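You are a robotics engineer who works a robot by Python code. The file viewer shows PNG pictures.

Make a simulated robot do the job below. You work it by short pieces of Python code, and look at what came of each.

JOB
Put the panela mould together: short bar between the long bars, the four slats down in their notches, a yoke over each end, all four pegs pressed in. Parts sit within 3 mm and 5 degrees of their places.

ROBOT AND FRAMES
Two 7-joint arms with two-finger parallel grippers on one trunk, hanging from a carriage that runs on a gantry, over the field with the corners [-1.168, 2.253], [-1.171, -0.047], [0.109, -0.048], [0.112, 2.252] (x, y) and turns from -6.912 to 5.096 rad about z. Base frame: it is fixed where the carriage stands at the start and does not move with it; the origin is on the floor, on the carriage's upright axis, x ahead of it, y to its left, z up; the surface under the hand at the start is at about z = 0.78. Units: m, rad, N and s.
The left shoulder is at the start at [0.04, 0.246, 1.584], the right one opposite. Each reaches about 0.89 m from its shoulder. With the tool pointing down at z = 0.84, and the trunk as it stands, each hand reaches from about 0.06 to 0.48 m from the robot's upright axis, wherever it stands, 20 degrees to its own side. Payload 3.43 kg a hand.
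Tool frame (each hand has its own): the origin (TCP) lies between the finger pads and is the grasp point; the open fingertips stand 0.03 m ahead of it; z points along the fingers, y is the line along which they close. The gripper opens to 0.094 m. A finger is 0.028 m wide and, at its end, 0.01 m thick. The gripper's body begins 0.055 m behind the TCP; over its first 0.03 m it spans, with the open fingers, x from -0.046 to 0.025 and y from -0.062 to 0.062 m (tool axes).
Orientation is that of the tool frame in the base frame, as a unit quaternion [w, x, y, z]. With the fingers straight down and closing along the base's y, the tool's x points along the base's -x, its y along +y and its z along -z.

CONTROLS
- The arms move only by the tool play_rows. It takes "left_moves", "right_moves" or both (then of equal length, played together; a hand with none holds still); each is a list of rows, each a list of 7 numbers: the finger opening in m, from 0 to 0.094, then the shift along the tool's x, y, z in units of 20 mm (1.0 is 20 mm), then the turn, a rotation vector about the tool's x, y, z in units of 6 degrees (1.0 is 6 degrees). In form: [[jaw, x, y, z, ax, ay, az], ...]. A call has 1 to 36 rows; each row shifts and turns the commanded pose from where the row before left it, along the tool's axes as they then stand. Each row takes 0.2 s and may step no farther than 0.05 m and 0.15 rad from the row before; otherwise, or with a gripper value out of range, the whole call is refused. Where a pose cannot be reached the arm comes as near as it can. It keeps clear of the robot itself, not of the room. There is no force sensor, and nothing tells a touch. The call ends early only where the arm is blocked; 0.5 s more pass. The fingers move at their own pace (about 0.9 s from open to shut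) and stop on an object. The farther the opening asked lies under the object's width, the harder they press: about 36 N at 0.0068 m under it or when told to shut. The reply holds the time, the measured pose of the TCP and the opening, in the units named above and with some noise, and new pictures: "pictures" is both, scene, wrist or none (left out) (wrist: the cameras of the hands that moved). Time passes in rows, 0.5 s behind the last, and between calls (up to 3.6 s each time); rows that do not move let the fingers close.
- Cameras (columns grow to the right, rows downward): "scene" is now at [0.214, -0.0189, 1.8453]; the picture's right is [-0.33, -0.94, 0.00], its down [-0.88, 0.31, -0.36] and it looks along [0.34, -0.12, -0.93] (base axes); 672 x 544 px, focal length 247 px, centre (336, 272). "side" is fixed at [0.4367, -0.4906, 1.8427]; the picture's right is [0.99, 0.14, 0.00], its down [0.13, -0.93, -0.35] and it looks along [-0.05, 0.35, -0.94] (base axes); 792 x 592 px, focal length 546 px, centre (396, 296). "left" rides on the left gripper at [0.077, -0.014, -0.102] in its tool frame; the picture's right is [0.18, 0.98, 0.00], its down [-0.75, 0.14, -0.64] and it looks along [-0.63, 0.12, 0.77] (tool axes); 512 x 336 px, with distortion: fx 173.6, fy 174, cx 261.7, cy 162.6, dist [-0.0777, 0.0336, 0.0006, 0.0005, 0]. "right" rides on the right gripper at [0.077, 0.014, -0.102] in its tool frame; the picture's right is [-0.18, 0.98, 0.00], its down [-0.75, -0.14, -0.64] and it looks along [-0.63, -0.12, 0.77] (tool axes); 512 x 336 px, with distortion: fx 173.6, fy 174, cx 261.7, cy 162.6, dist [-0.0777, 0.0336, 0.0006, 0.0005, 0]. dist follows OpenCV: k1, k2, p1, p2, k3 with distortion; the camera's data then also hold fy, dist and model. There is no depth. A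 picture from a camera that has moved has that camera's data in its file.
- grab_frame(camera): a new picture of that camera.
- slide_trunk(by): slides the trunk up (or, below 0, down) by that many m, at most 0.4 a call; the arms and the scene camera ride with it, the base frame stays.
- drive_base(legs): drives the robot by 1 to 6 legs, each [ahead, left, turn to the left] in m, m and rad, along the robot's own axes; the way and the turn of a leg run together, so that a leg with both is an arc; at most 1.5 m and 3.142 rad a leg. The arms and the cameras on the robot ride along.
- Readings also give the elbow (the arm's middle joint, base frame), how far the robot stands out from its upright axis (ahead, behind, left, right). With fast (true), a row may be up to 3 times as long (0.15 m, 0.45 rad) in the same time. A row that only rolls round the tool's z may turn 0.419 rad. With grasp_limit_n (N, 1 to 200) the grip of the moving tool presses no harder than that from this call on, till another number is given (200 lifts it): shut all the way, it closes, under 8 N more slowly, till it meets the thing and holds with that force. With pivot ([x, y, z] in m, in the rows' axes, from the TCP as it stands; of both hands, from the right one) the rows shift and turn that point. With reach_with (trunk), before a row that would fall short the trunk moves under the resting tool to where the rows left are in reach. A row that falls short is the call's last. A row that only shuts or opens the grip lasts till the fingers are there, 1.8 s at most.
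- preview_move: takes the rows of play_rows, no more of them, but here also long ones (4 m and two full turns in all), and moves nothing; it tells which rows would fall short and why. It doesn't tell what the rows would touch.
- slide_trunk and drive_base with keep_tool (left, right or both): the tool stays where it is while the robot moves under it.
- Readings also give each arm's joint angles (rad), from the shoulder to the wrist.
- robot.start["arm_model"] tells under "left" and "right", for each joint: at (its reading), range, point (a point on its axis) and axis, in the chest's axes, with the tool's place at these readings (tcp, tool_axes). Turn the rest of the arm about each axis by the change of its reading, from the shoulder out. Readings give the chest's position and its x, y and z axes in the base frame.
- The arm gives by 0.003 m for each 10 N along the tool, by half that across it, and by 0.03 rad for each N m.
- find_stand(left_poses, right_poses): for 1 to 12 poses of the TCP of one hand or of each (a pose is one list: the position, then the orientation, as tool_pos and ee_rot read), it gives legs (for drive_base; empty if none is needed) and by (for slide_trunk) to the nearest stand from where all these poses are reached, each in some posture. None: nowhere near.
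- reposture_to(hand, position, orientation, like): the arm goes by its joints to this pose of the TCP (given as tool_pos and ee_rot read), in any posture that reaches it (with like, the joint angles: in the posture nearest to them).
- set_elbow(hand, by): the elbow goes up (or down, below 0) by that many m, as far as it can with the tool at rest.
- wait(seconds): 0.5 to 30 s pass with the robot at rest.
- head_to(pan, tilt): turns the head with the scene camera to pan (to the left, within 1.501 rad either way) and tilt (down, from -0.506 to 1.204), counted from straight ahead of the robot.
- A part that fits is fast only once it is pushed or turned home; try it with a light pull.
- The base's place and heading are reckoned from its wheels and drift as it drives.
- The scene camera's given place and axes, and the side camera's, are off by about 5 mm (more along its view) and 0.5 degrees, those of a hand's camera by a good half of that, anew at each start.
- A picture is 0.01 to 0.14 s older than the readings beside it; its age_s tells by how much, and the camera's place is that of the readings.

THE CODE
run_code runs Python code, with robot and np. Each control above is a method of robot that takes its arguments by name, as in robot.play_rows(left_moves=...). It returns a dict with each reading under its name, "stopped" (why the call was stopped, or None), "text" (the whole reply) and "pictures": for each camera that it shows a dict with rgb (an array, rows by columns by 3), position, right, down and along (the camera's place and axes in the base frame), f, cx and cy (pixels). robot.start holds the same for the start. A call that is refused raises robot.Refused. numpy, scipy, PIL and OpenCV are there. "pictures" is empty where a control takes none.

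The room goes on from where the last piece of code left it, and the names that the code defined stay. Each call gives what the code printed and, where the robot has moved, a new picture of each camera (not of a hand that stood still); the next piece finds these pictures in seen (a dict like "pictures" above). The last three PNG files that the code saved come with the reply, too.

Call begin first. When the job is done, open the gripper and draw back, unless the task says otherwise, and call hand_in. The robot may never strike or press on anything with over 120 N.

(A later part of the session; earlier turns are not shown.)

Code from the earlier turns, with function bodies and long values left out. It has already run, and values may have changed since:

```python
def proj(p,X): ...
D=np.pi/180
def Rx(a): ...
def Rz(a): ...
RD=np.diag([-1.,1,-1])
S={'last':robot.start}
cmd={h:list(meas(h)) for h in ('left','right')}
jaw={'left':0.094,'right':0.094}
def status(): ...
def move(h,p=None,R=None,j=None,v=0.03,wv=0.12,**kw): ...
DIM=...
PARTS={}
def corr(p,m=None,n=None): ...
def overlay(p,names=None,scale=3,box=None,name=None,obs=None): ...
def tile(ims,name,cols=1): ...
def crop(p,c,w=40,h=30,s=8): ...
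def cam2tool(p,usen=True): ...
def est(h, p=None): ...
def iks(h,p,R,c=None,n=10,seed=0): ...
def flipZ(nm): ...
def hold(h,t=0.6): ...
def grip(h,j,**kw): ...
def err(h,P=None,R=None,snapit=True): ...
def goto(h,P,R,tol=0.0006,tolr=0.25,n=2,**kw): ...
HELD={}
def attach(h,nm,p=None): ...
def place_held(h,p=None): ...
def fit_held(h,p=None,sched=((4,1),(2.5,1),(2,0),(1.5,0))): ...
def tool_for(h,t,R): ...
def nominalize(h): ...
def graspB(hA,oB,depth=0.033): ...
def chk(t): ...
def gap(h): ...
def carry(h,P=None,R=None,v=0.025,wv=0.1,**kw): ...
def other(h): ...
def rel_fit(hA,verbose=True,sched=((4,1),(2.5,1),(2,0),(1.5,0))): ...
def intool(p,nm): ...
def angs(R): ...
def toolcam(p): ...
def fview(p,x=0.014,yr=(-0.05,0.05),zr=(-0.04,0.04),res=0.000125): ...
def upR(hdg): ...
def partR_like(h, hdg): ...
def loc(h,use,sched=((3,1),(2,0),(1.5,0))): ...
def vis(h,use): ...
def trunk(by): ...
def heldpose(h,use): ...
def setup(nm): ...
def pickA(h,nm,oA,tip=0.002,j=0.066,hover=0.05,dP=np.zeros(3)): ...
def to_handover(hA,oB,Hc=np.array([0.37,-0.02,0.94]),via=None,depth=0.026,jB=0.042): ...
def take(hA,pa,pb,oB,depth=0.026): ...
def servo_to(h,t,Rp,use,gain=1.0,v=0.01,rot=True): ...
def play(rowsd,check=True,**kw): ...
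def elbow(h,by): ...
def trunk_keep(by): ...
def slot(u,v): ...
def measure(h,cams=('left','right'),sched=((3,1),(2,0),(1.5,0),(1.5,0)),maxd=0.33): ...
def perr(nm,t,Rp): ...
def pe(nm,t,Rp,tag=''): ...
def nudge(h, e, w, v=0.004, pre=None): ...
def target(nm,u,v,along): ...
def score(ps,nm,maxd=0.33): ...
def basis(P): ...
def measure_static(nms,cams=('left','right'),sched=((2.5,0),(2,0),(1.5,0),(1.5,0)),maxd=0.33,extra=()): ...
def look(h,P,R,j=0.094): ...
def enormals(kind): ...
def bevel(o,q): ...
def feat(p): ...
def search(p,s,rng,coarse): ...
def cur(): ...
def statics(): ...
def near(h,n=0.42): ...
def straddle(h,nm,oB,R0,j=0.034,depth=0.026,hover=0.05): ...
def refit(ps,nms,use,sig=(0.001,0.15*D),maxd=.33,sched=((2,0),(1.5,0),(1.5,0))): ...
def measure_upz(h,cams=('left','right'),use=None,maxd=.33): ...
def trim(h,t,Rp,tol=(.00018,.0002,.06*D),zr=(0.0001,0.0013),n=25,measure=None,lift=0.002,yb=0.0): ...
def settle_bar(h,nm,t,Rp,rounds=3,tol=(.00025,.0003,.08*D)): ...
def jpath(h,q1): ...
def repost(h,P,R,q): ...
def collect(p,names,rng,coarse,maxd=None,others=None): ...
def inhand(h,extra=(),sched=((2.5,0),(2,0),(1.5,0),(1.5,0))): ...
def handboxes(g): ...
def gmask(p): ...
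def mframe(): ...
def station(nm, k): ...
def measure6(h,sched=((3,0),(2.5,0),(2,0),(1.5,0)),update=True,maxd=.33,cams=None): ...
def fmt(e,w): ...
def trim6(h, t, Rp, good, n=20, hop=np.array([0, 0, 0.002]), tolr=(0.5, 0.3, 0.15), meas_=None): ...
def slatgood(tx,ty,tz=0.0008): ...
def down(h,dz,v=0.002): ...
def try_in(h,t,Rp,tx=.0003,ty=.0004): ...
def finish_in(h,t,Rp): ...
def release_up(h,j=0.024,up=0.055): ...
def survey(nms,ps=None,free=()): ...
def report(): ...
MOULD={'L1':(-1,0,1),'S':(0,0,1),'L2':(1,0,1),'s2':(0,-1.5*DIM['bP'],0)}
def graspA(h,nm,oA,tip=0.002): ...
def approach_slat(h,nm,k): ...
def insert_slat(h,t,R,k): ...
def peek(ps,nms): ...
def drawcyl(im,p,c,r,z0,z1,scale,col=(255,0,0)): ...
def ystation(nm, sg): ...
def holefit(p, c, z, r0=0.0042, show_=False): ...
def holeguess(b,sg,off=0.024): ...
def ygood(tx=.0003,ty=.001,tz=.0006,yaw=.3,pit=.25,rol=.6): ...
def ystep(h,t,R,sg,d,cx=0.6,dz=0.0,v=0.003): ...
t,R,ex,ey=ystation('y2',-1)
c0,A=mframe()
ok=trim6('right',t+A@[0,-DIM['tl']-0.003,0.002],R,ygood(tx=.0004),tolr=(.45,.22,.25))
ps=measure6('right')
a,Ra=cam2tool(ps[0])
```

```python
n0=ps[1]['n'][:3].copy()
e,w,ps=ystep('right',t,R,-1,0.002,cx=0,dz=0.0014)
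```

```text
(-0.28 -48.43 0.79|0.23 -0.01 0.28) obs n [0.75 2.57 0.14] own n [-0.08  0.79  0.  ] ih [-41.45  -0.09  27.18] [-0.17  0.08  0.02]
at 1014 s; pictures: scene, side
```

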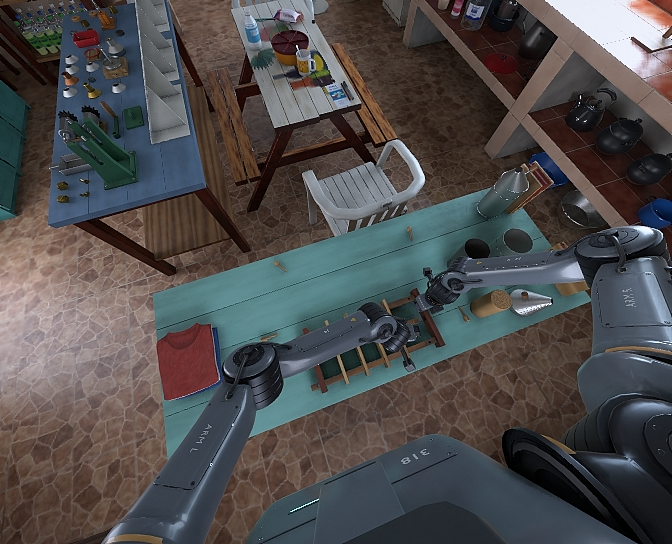

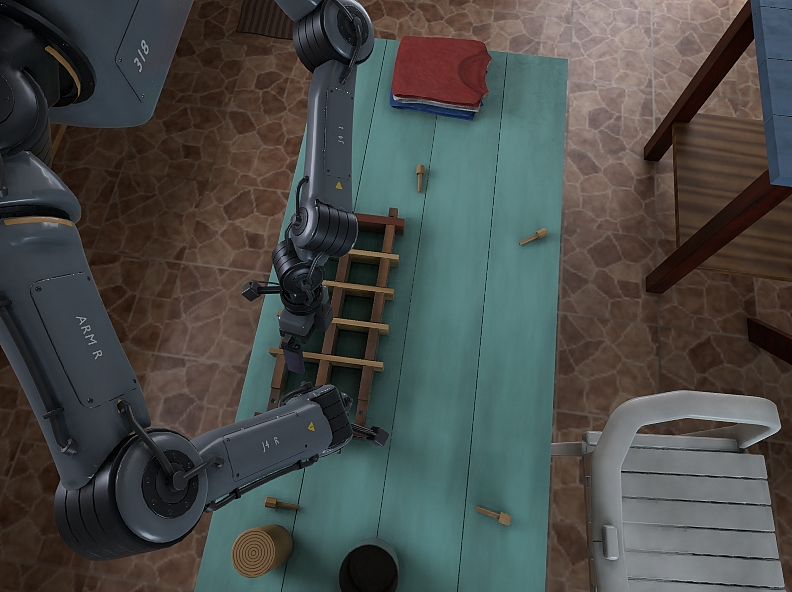

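```python
e,w,ps=ystep('right',t,R,-1,0.003,cx=0.3)
```

```text
(0.05 -46.43 0.80|-0.02 -0.05 0.22) obs n [0.51 2.77 0.1 ] own n [ 1.57  0.92 -0.37] ih [-41.29  -0.19  27.39] [-0.17  0.24  0.12]
at 1015 s; pictures: scene, side
```

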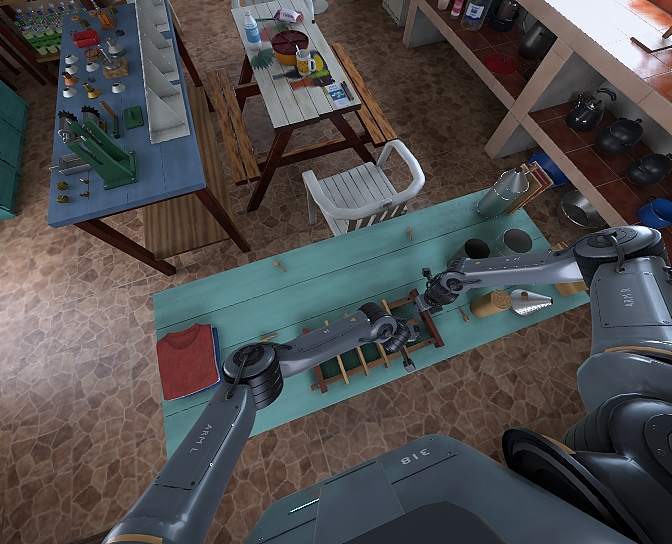

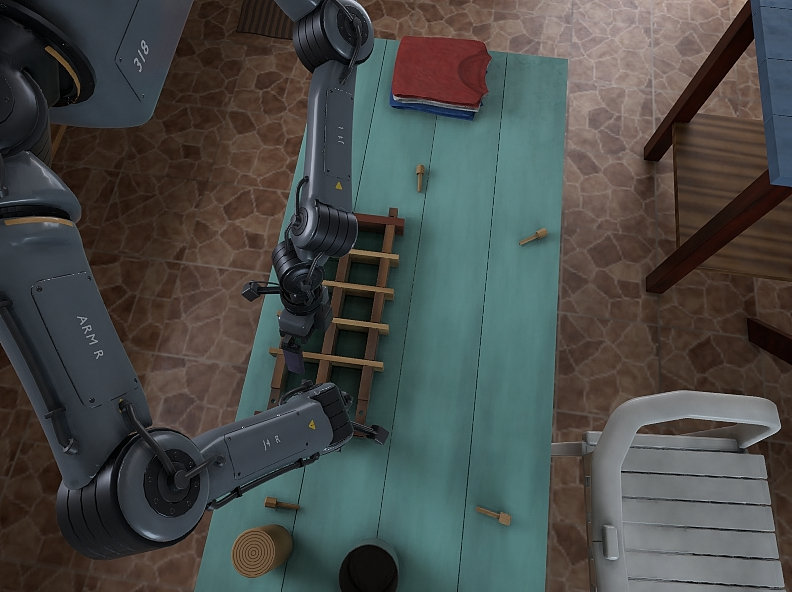

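```python
e,w,ps=ystep('right',t,R,-1,0.003,cx=0.3)
tile([overlay(q,scale=3) for q in ps],'o.png')
```

```text
(0.14 -43.72 0.87|0.04 -0.02 0.25) obs n [0.76 2.75 0.15] own n [-0.94  0.94  0.44] ih [-41.33  -0.17  27.1 ] [-0.14  0.19  0.12]
at 1016 s; pictures: scene, side, o.png
```

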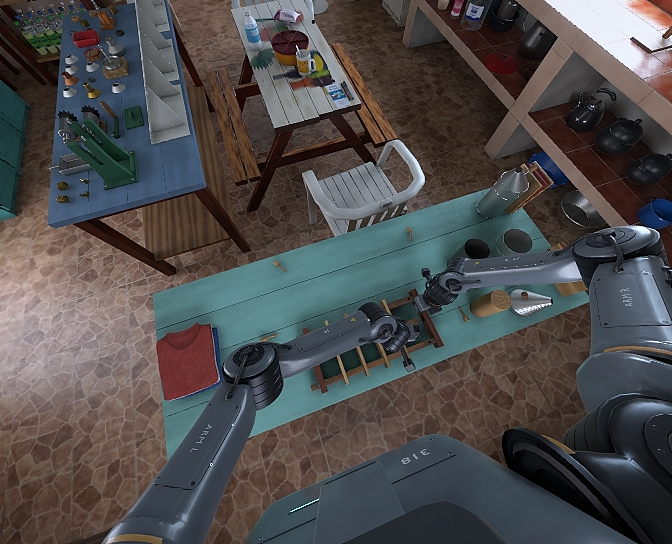

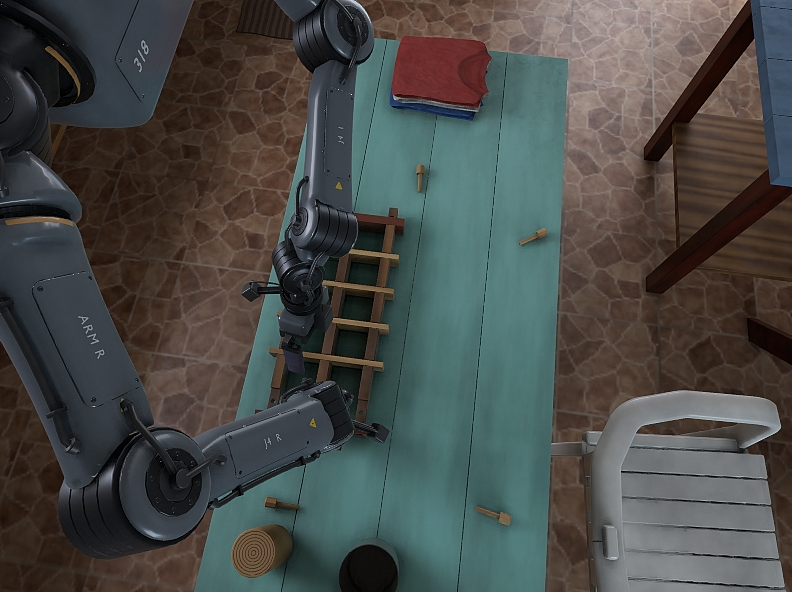

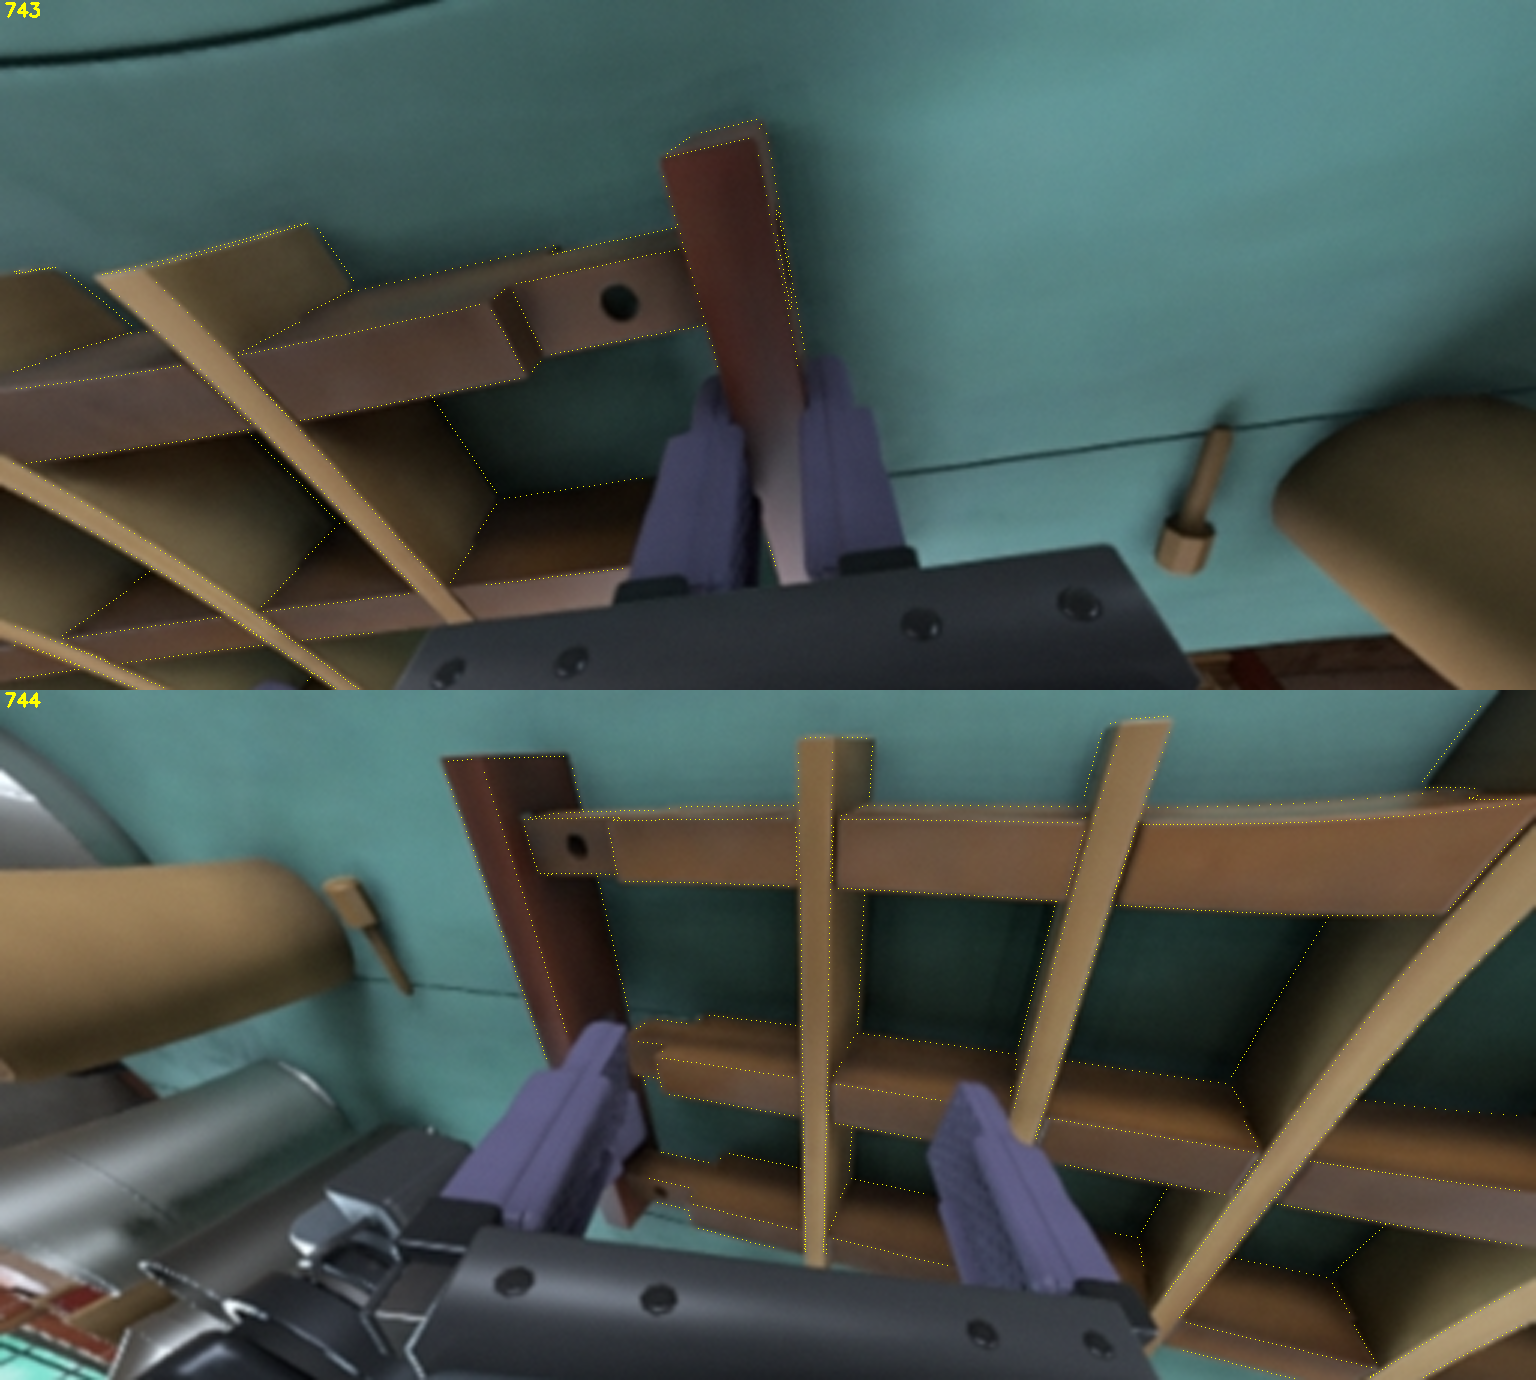

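```python
move('left',[0.235,-0.20,0.89]); hold('left',.4)
ps=measure6('right',sched=((4,0),(3,0),(2,0),(1.5,0))); e,w=pe('y2',t,R); n0=ps[1]['n'][:3].copy(); print(n0*1e3)
while -e[1]>0.0265:
    y0=-e[1]; d=min(0.005,y0-0.025)
    e,w,ps=ystep('right',t,R,-1,d,cx=0.4)
    if np.abs(ps[1]['n'][:2]-n0[:2]).max()>0.0008 or y0+e[1]<d-0.002: print('check'); break
```

```text
y2 err mm [ -0.39 -43.17   0.55] deg [ 0.21 -0.33  0.38]
[-0.2501  3.5182 -0.043 ]
(-0.19 -39.19 0.62|0.06 -0.50 0.40) obs n [-0.4   3.51  0.03] own n [0.05 0.95 0.38] ih [-42.2    0.03  27.37] [-0.11  0.71 -0.02]
(-0.82 -32.61 0.51|0.22 -0.42 0.43) obs n [-0.16  3.55  0.01] own n [-0.43  1.64 -0.63] ih [-42.03  -0.05  27.56] [-0.16  0.61 -0.01]
(-0.09 -27.51 0.89|0.04 -0.29 0.27) obs n [-0.43  3.31  0.07] own n [-0.56  0.53 -0.97] ih [-41.66  -0.18  27.52] [-0.33  0.31  0.06]
(0.21 -26.83 0.96|-0.05 -0.24 0.47) obs n [-0.27  2.28  0.09] own n [-1.09  0.25 -1.64] ih [-41.43  -0.04  27.56] [-0.32  0.18 -0.07]
check
at 1023 s; pictures: scene, right, left, side
```

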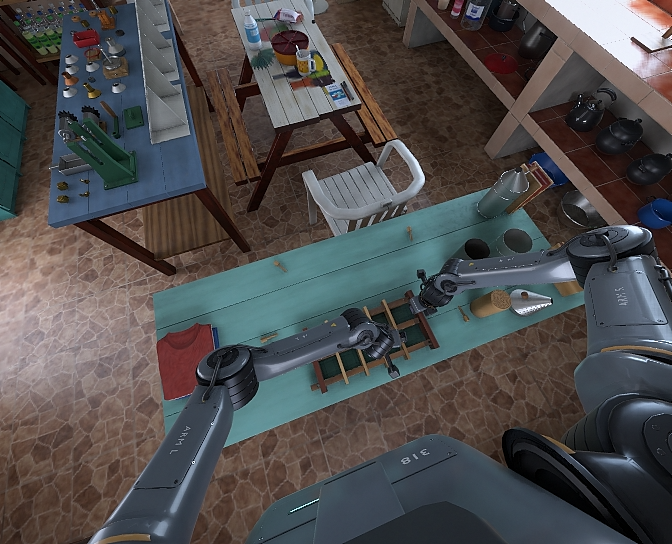

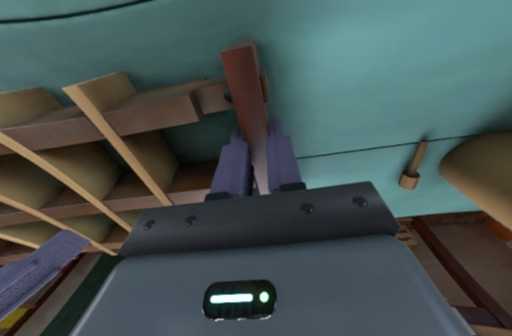

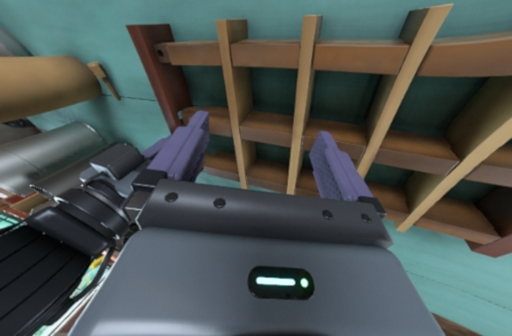

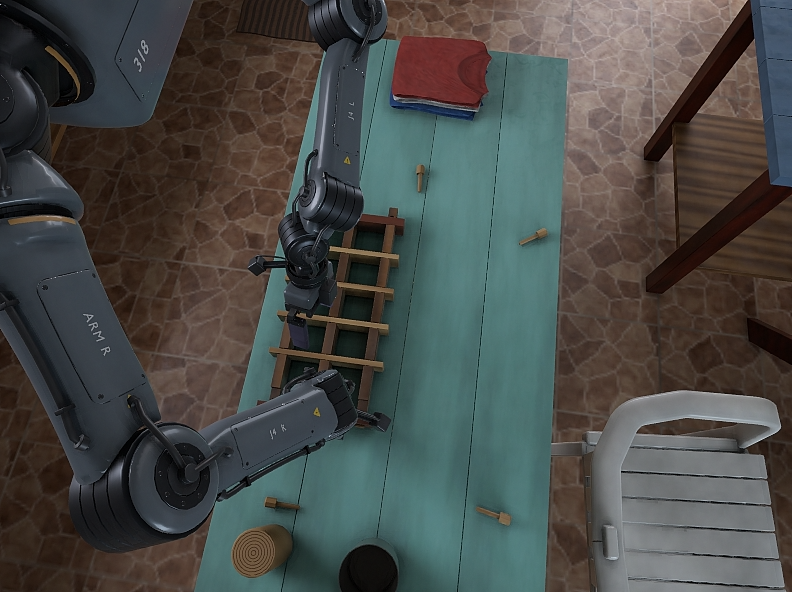

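```python
def shift_mould(d):
    for nm in MOULD: PARTS[nm]['t']=PARTS[nm]['t']+d
shift_mould(np.array([0,0.0012,0])); t,R,ex,ey=ystation('y2',-1)
ps=measure6('right'); e,w=pe('y2',t,R); n0=ps[1]['n'][:3].copy(); print(n0*1e3)
e,w,ps=ystep('right',t,R,-1,0.0012,cx=0.0,dz=-0.001)
```

```text
y2 err mm [  0.22 -26.84   0.91] deg [-0.08 -0.25  0.46]
[-0.3068  3.4498  0.0709]
(0.49 -24.74 0.44|0.29 -0.21 0.40) obs n [-0.27  3.12  0.12] own n [-0.55  1.42 -0.88] ih [-41.36   0.14  27.23] [-0.17  0.26 -0.13]
at 1024 s; pictures: scene, side
```

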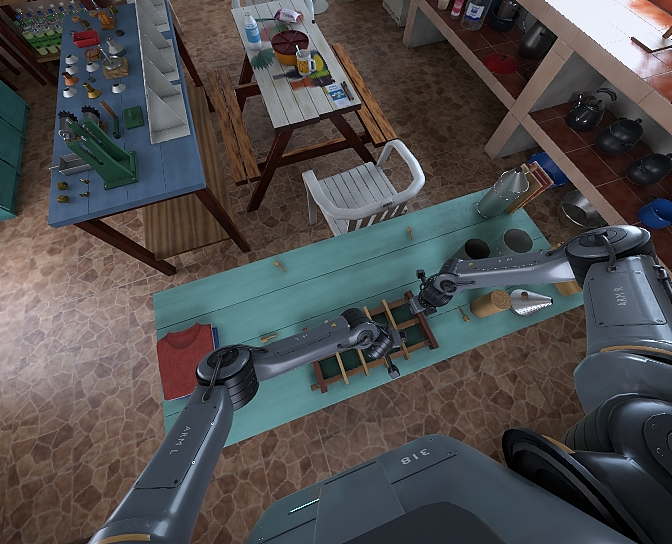

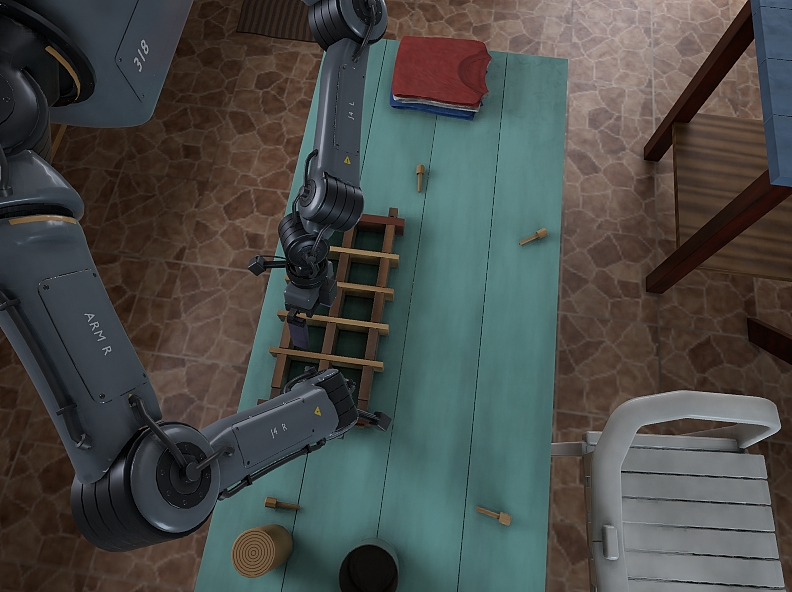

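```python
n0=ps[1]['n'][:3].copy()
e,w,ps=ystep('right',t,R,-1,0.003,cx=0.3,dz=-0.0002)
```

```text
(0.03 -21.66 0.39|0.17 -0.14 0.49) obs n [-0.13  3.19  0.1 ] own n [-0.59  2.3  -0.59] ih [-41.36   0.14  27.26] [-0.29  0.33 -0.12]
at 1026 s; pictures: scene, right, side
```

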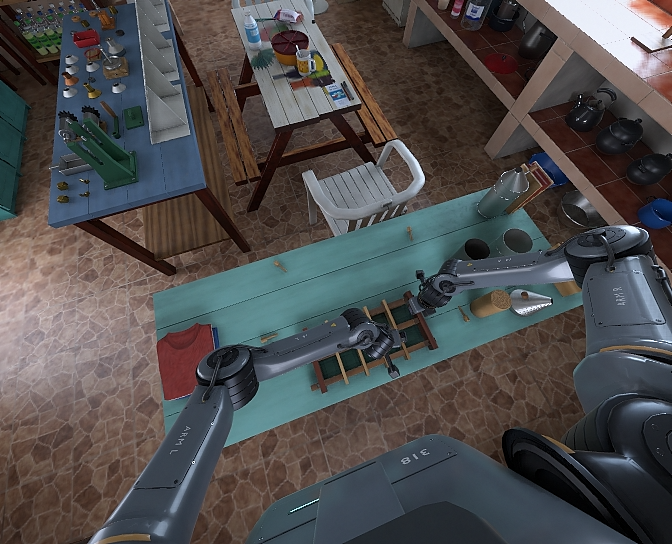

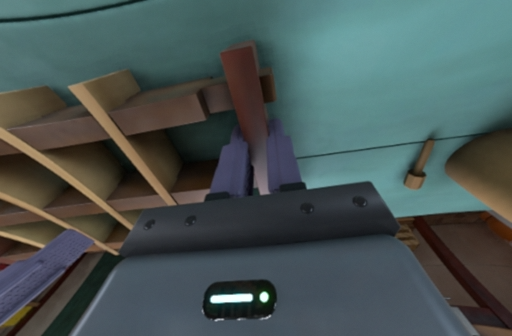

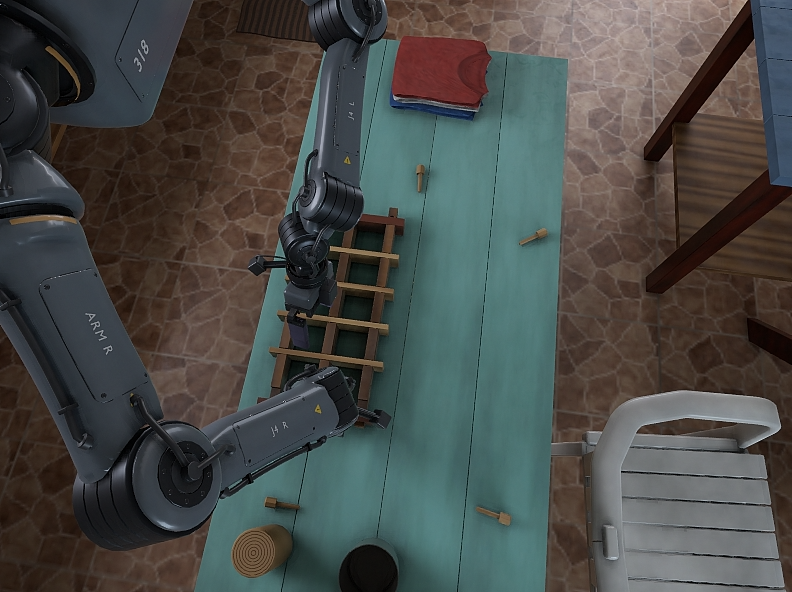

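```python
move('left',[0.235,-0.18,0.89]); hold('left',.4)
ps=measure6('right',sched=((4,0),(3,0),(2,0),(1.5,0))); e,w=pe('y2',t,R); n0=ps[1]['n'][:3].copy(); print(n0*1e3)
while -e[1]>0.0025:
    y0=-e[1]; d=min(0.005,y0-0.001)
    e,w,ps=ystep('right',t,R,-1,d,cx=0.4,dz=-0.0002)
    if np.abs(ps[1]['n'][:2]-n0[:2]).max()>0.0008 or y0+e[1]<d-0.002: print('check'); break
```

```text
y2 err mm [  0.07 -21.71   0.25] deg [ 0.18 -0.27  0.5 ]
[-0.1378  1.7724 -1.088 ]
(0.19 -16.98 0.03|-0.06 -0.28 0.50) obs n [-0.17  1.58 -1.26] own n [-1.56  1.88 -1.27] ih [-41.35   0.2   27.47] [-0.48  0.34 -0.15]
(0.67 -13.85 -0.03|-0.20 -0.25 0.50) obs n [-0.15  1.6  -1.17] own n [-0.5   1.9   0.32] ih [-41.32   0.15  27.49] [-0.42  0.28 -0.15]
(0.50 -7.46 0.14|-0.09 -0.33 0.39) obs n [-0.04  1.59 -1.1 ] own n [-0.47  2.23 -0.88] ih [-41.28   0.11  27.45] [-0.36  0.32 -0.13]
(-0.00 -2.40 0.13|-0.26 -0.18 0.35) obs n [-0.09  1.62 -1.21] own n [-0.48  2.17 -0.71] ih [-41.32  -0.09  27.5 ] [-0.51  0.15 -0.04]
at 1033 s; pictures: scene, right, left, side
```

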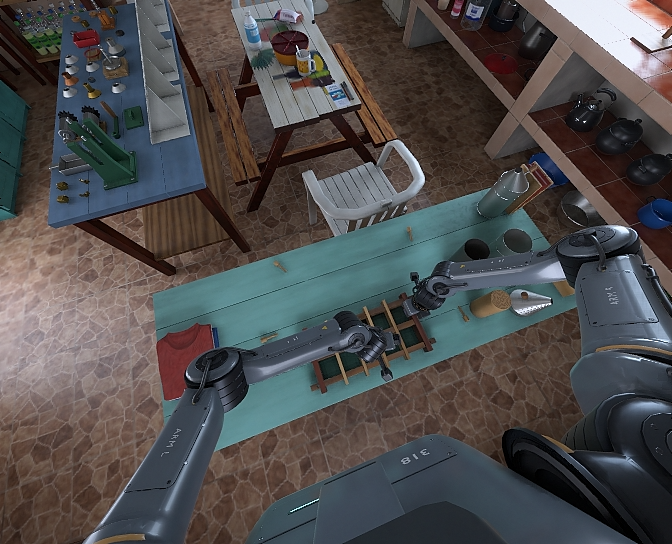

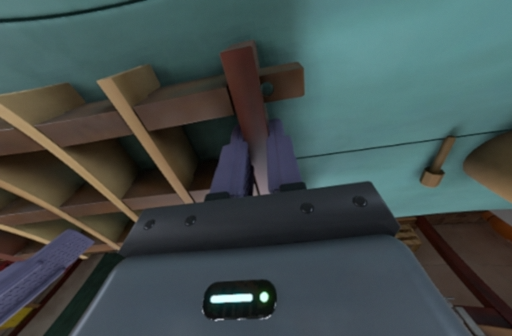

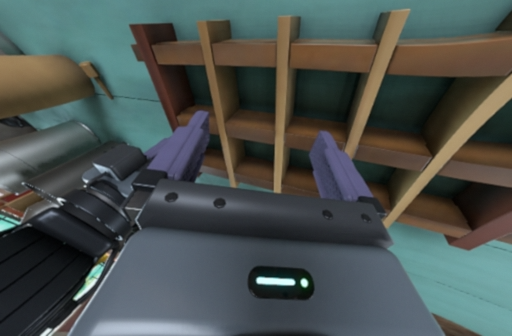

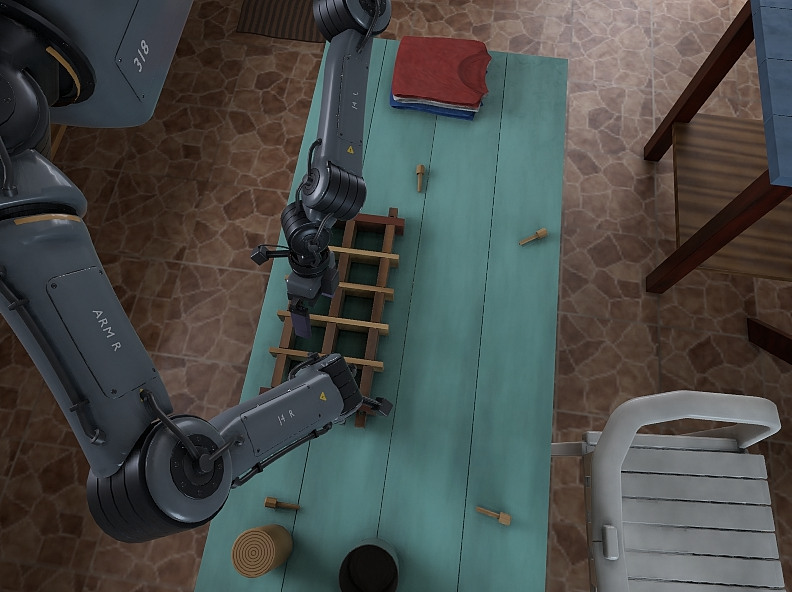

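```python
move('right',cmd['right'][0]+[0,0.0018,0],Rz(-0.35)@cmd['right'][1],v=0.003); hold('right',.4)
ps=measure6('right'); pe('y2',t,R)
grip('right',0.030); del HELD['right']; setup('y2'); MOULD['y2']=(0,-DIM['bL']/2-DIM['yT']/2,0); hold('right',.4)
ps=survey(['y2']); report()
move('left',[0.26,-0.10,0.93],Rz(-40)@RD)
move('left',[0.30,0.03,0.93],Rz(-120)@RD,j=0.034)
q=look('left',[0.307,0.045,0.89],Rz(-180)@RD,j=0.034)
ps=survey(['y1','y2','L1','L2','S','s4']); report()
```

```text
y2 err mm [-0.17 -0.73 -0.05] deg [-0.43 -0.26  0.01]
mould [ 264.5 -146.3  802.5] 0.28 
  L1 (0.28 -0.13 0.00|0.00 0.00 -0.22)
  L2 (-0.36 0.14 0.00|0.00 0.00 0.13)
  S (0.08 -0.01 0.00|0.00 0.00 0.09)
  s1 (-0.28 0.33 -0.06|0.00 0.00 -0.25)
  s2 (0.17 -0.16 -0.06|0.00 0.00 -0.17)
  s3 (-0.21 0.39 -0.06|0.00 0.00 -0.21)
  s4 (-0.42 -0.20 -0.06|0.00 0.00 -0.01)
  y1 (0.75 0.72 -0.10|0.00 0.00 -0.02)
  y2 (-0.31 -0.24 -0.10|0.00 0.00 -0.28)
mould [ 263.3 -146.4  802.5] -0.21 
  L1 (-2.44 -1.01 0.00|0.00 0.00 -1.23)
  L2 (0.94 0.97 0.00|0.00 0.00 0.58)
  S (1.50 0.03 0.00|0.00 0.00 0.65)
  s1 (1.23 0.38 -0.06|0.00 0.00 0.25)
  s2 (2.33 -0.11 -0.06|0.00 0.00 0.33)
  s3 (0.65 0.44 -0.06|0.00 0.00 0.28)
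  s4 (-0.52 0.35 -0.06|0.00 0.00 0.33)
  y1 (-0.45 1.11 -0.10|0.00 0.00 0.18)
  y2 (2.51 -0.24 -0.10|0.00 0.00 0.35)
at 1042 s; pictures: scene, right, left, side
```

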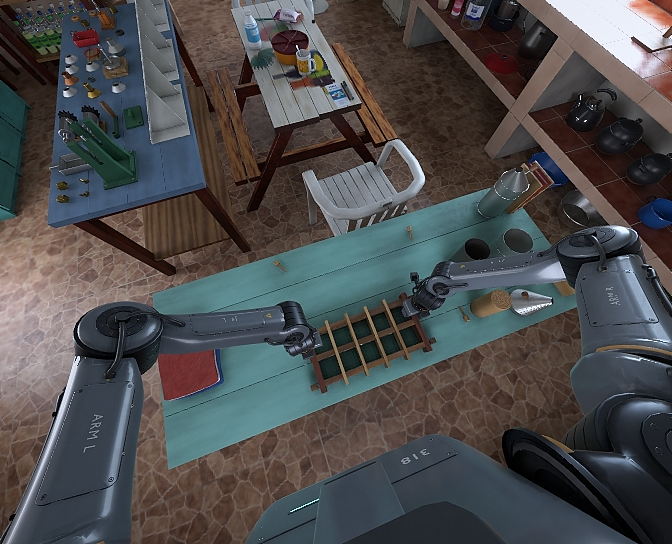

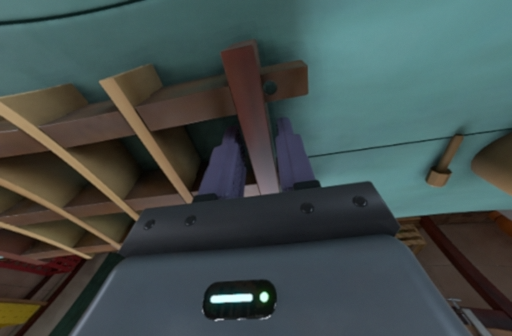

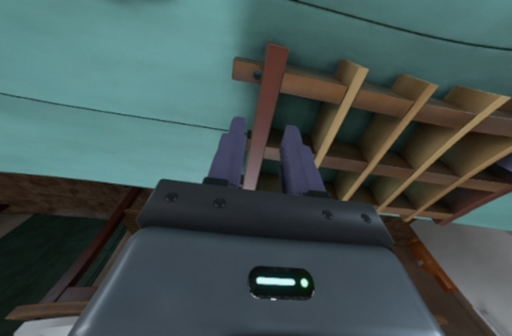

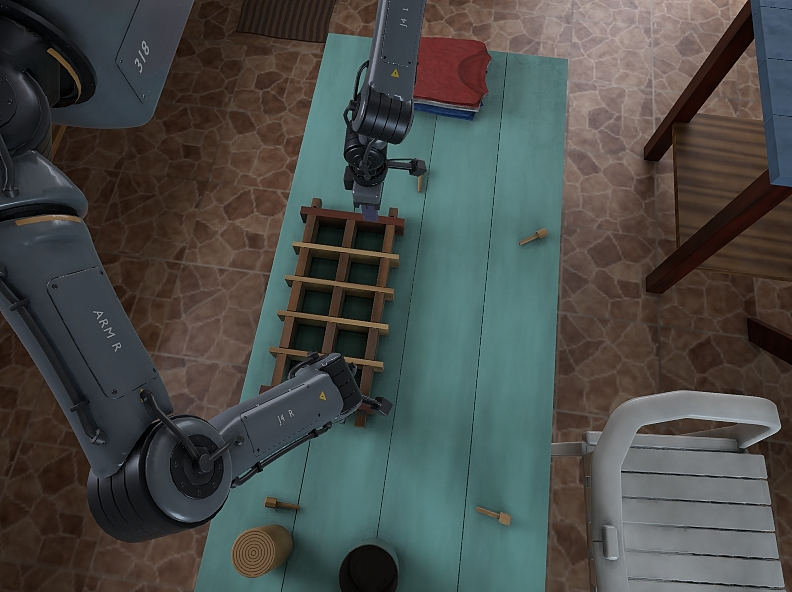

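```python
def sethdg(nm,hd):
    P=PARTS[nm]; a=np.arctan2(P['R'][1,0],P['R'][0,0])/D; d=(hd-a+90)%180-90; P['R']=Rz(d)@P['R']
PARTS['L1']['t'][:2]=(np.array([0.2645,-0.1463,0])+Rz(0.28)@[-0.08293+0.00028,-0.00013,0])[:2]; sethdg('L1',90.15)
ps=survey(['y1','y2']); report()
p=straddle('left','y1',0.0415,Rz(-180)@RD,j=0.032,hover=0.04)
def gaps(ps=None):
    o=[]
    for y,sg in (('y1',1),('y2',-1)):
        Y=PARTS[y]; n=Y['R'][:,1]*np.sign(Y['R'][1,1])*sg
        o.append([round(float((Y['t']-(PARTS[b]['t']+PARTS[b]['R'][:,0]*np.sign(PARTS[b]['R'][1,0])*sg*DIM['bL']/2))@n-DIM['yT']/2)*1e3,2) for b in ('L1','S','L2')])
    return o
def both():
    ps=survey(['y1','y2']); 
    for p,y in zip(ps,('y1','y2')): t_,R_=intool(p,y); print(p['cam'],np.round(t_*1e3,2),angs(R_),'n',np.round(p['n'][:3]*1e3,2))
    print(gaps()); return ps
ps=both()
```

```text
mould [ 264.6 -146.3  802.5] 0.32 
  L1 (0.18 -0.08 0.00|0.00 0.00 -0.17)
  L2 (-0.36 0.13 0.00|0.00 0.00 0.05)
  S (0.19 -0.05 0.00|0.00 0.00 0.12)
  s1 (-0.43 0.30 -0.06|0.00 0.00 -0.28)
  s2 (-0.02 -0.19 -0.06|0.00 0.00 -0.20)
  s3 (-0.32 0.36 -0.06|0.00 0.00 -0.25)
  s4 (-0.79 0.28 -0.06|0.00 0.00 -0.20)
  y1 (0.01 1.04 -0.10|0.00 0.00 -0.37)
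  y2 (-0.56 -0.33 -0.10|0.00 0.00 -0.18)
straddle err [-0.4  0.4 -0.4] [-0.09 -0.01  0.15]
left [-41.23   0.07  26.26] [ 0.05 -0.01  0.19] n [-1.27  1.43 -0.63]
right [-40.96   0.85  26.31] [-0.6  -0.08 -0.18] n [-0.99  0.91  0.2 ]
[[2.07, 1.44, 0.67], [-0.01, 0.29, 0.73]]
at 1046 s; pictures: scene, left, side
```

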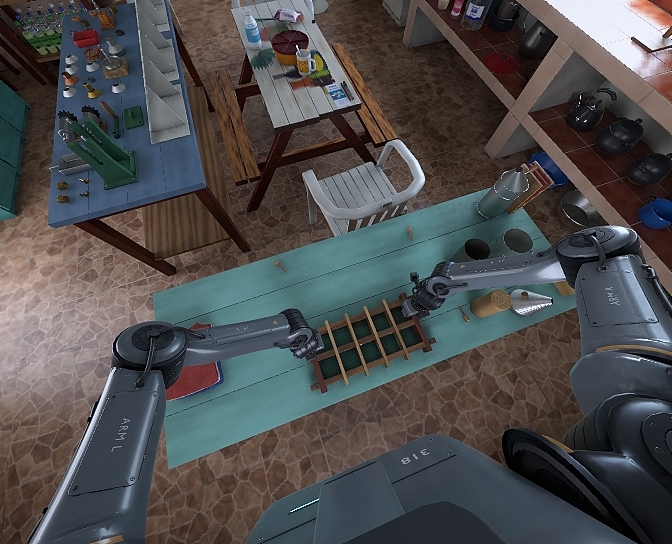

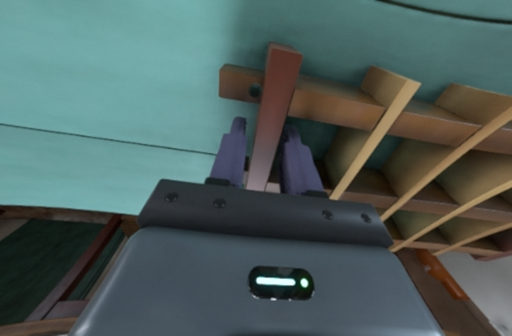

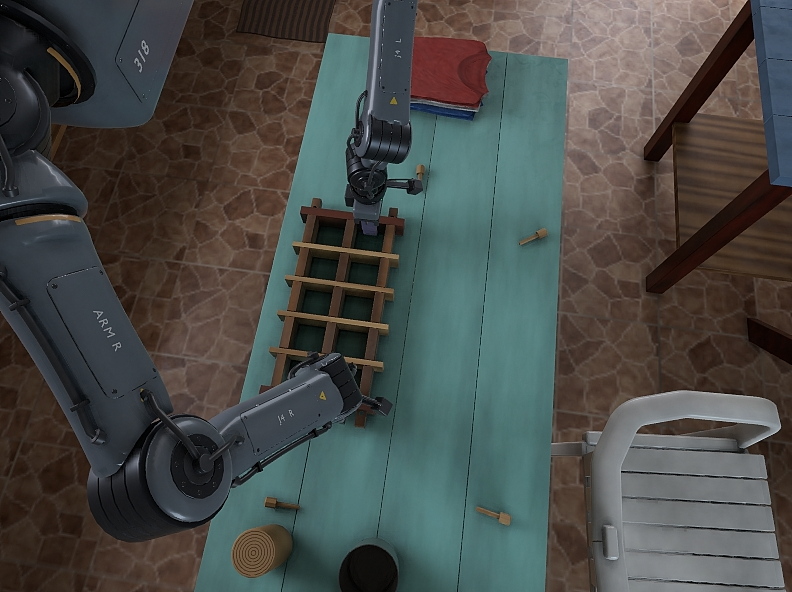

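```python
def both_move(dl,dr,n=6):
    rows={}
    for h,d in (('left',dl),('right',dr)):
        loc_=cmd[h][1].T@np.array(d)/n/0.02
        rows[h]=[[jaw[h],*loc_,0,0,0]]*n+[[jaw[h],0,0,0,0,0,0]]*2
    return play(rows)
c1={h:cmd[h][0].copy() for h in cmd}
both_move([0,-0.0075,0],[0,0.0055,0]); print({h:(cmd[h][0]-c1[h])*1e3 for h in cmd}); ps=both()
both_move([0,-0.0022,0],[0,0.0012,0],n=2); ps=both()
```

```text
{'left': array([ 0. , -7.5,  0. ]), 'right': array([0. , 5.5, 0. ])}
left [-40.78  -5.99  26.39] [-0.12  0.02 -0.21] n [-1.23  0.97 -0.22]
right [-41.41   5.5   25.88] [-0.53 -0.13 -0.07] n [-0.52  1.85 -0.17]
[[1.07, 0.98, 0.74], [-0.44, 0.13, 0.83]]
left [-40.87  -7.48  27.09] [-0.3  -0.01 -0.1 ] n [-1.84  1.08  0.25]
right [-41.83   6.44  26.3 ] [-0.43 -0.12 -0.08] n [ 0.12  2.16 -0.74]
[[1.27, 0.96, 0.51], [-0.46, 0.17, 0.94]]
at 1049 s; pictures: scene, right, left, side
```

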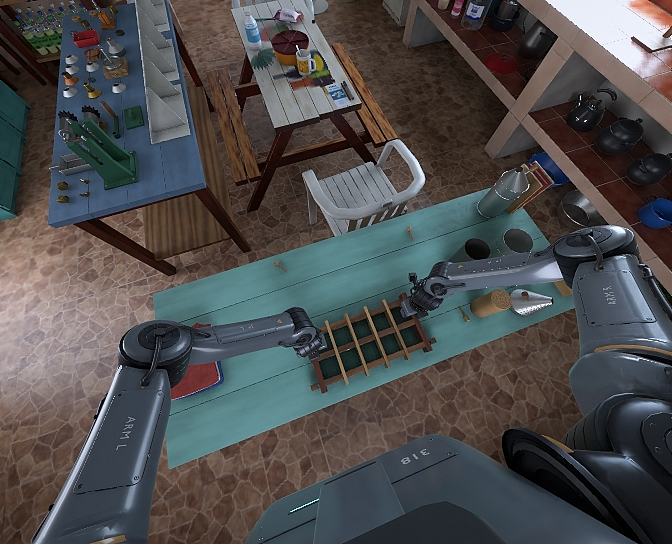

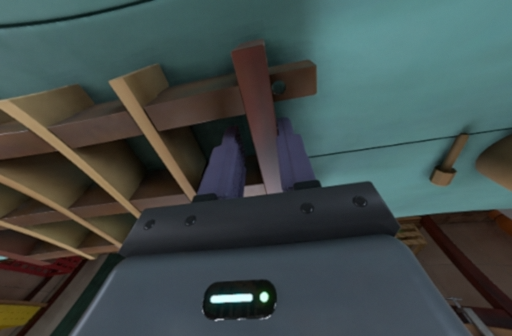

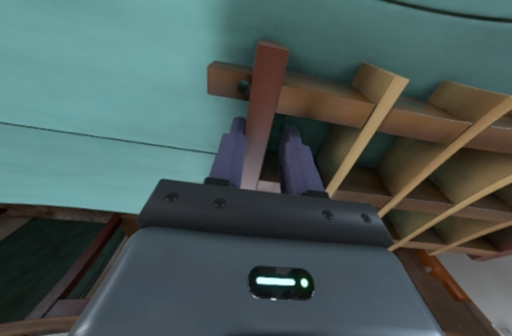

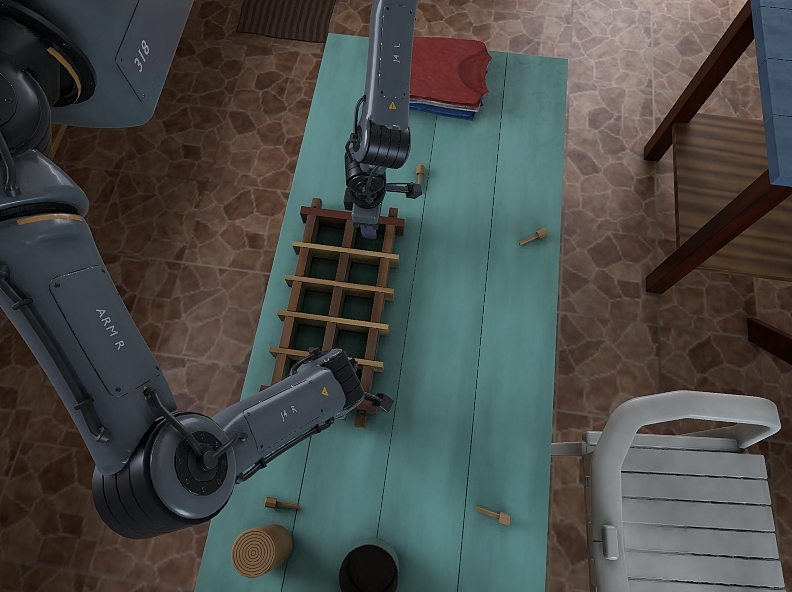

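```python
both_move([0,-0.0015,0],[0,0.0015,0],n=2); ps=both()
both_move([0,-0.001,0],[0,0.001,0],n=1); ps=both()
ims=[]
for q,sg in zip(ps,(1,-1)):
    c=PARTS['L2']['t']+[0,sg*0.195,0.0224]; ims.append(crop(q,proj(corr(q),c[None])[0],w=60,h=35,s=8))
tile(ims,'o.png'); status()
```

```text
left [-40.88  -7.58  27.15] [-0.41 -0.01 -0.11] n [-1.81  1.05  0.33]
right [-41.85   6.52  26.31] [-0.3  -0.18 -0.03] n [ 0.17  2.2  -0.6 ]
[[1.24, 0.96, 0.52], [-0.45, 0.19, 0.96]]
left [-40.89  -7.78  27.05] [-0.49 -0.   -0.01] n [-1.24  1.28  0.13]
right [-41.86   6.64  26.25] [-0.2  -0.23  0.01] n [ 0.16  1.27 -0.14]
[[1.35, 0.95, 0.4], [-0.54, 0.17, 1.0]]
left p [0.305  0.0368 0.8288] dp mm [2.7 5.6 1.4] dR deg [ 0.17 -0.09  0.44] gap 0.0335 q [ 1.084  0.11  -2.192  1.452 -0.857 -0.408 -0.222]
right p [ 0.306  -0.3311  0.8297] dp mm [ 2.5 -0.  -3.3] dR deg [-0.34 -0.01 -0.12] gap 0.0312 q [ 1.025  0.916 -2.098  1.649 -0.609 -0.387 -0.941]
chest [-0.0003, -0.0001, 1.4509] base [-0.0006, 0.0014, -0.002] t 1050.5 stopped None
at 1051 s; pictures: scene, side, o.png
```

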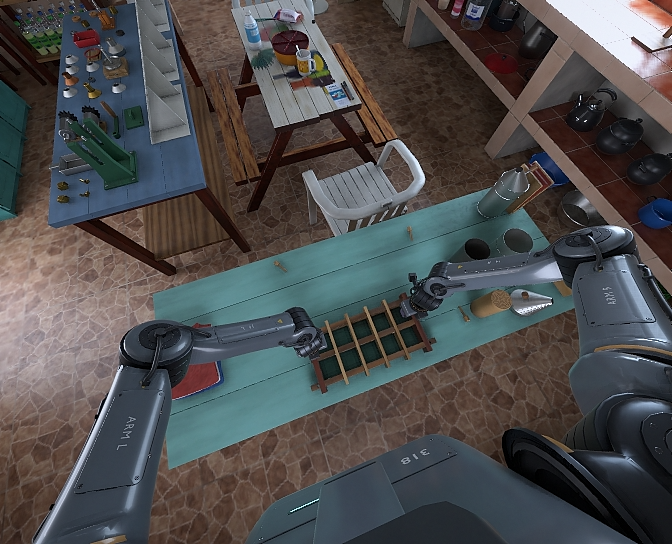

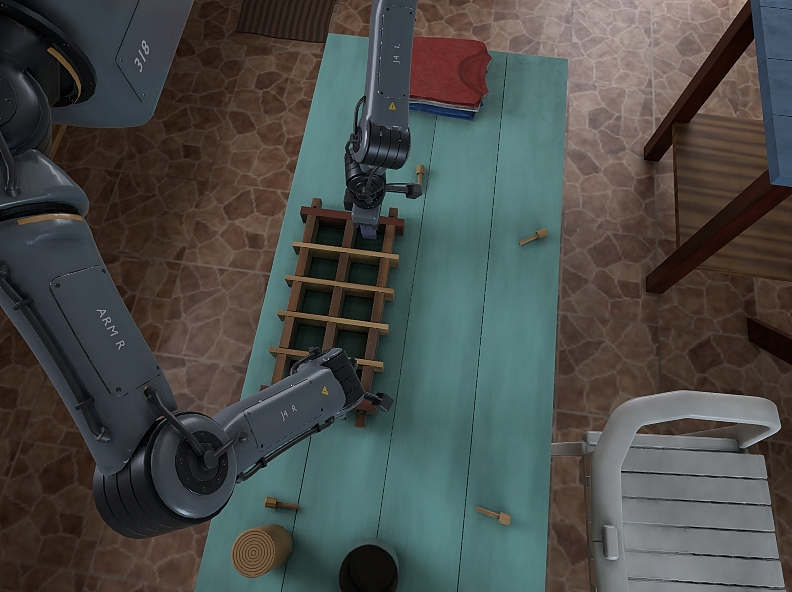

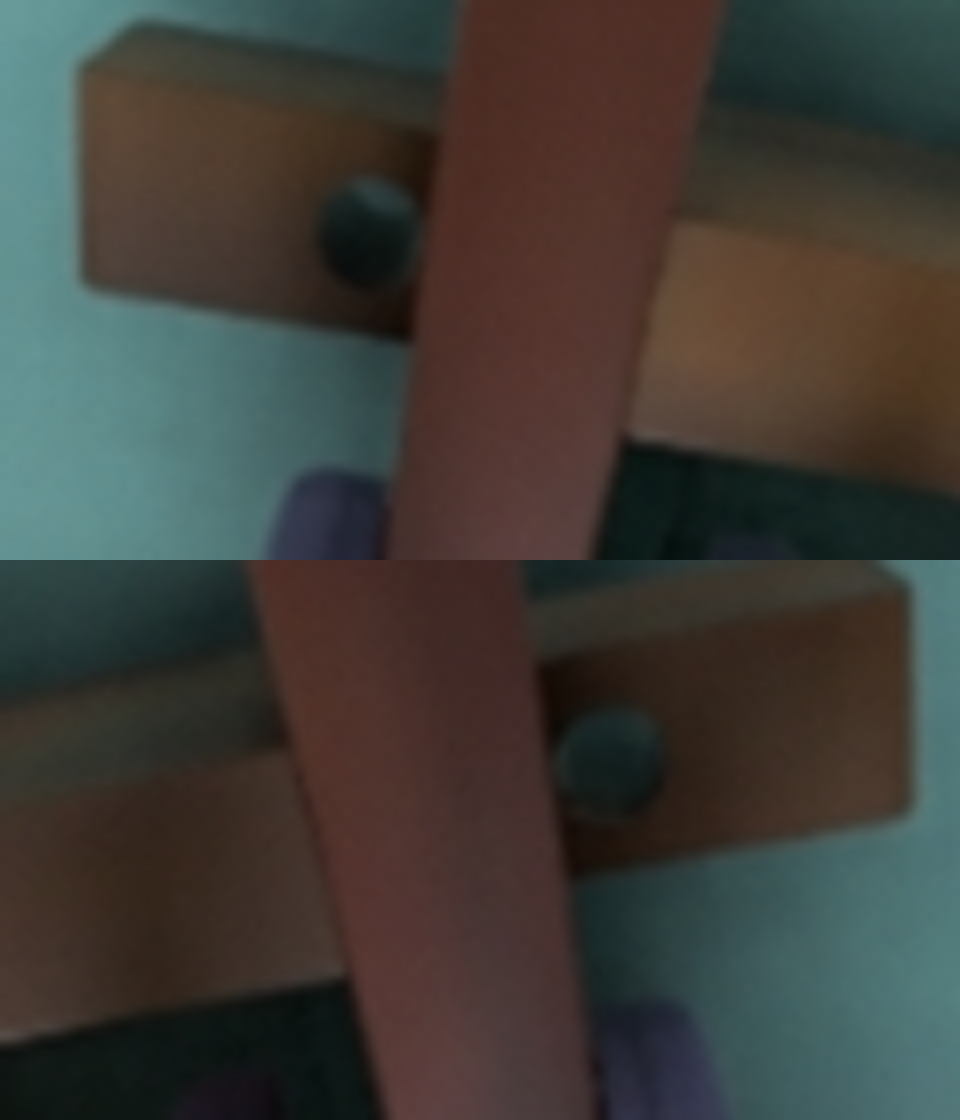

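```python
both_move([0,0.011,0],[0,-0.009,0],n=5)
both_move([0,0,0.06],[0,0,0.06],n=6)
PEG=[]
move('left',[0.33,0.12,0.89],j=0.094)
PEG.append(look('left',[0.36,0.165,0.835],Rz(-180)@RD,j=0.094))
PEG.append(look('left',[0.385,0.19,0.835],Rz(-135)@RD,j=0.094))
PEG.append(look('left',[0.395,0.205,0.835],Rz(-90)@RD,j=0.094))
tile([crop(q,proj(corr(q),np.array([[0.394,0.18,0.788]]))[0],w=60,h=45,s=6) for q in PEG],'o.png',cols=2)
```

```text
at 1061 s; pictures: scene, right, left, side, o.png
```

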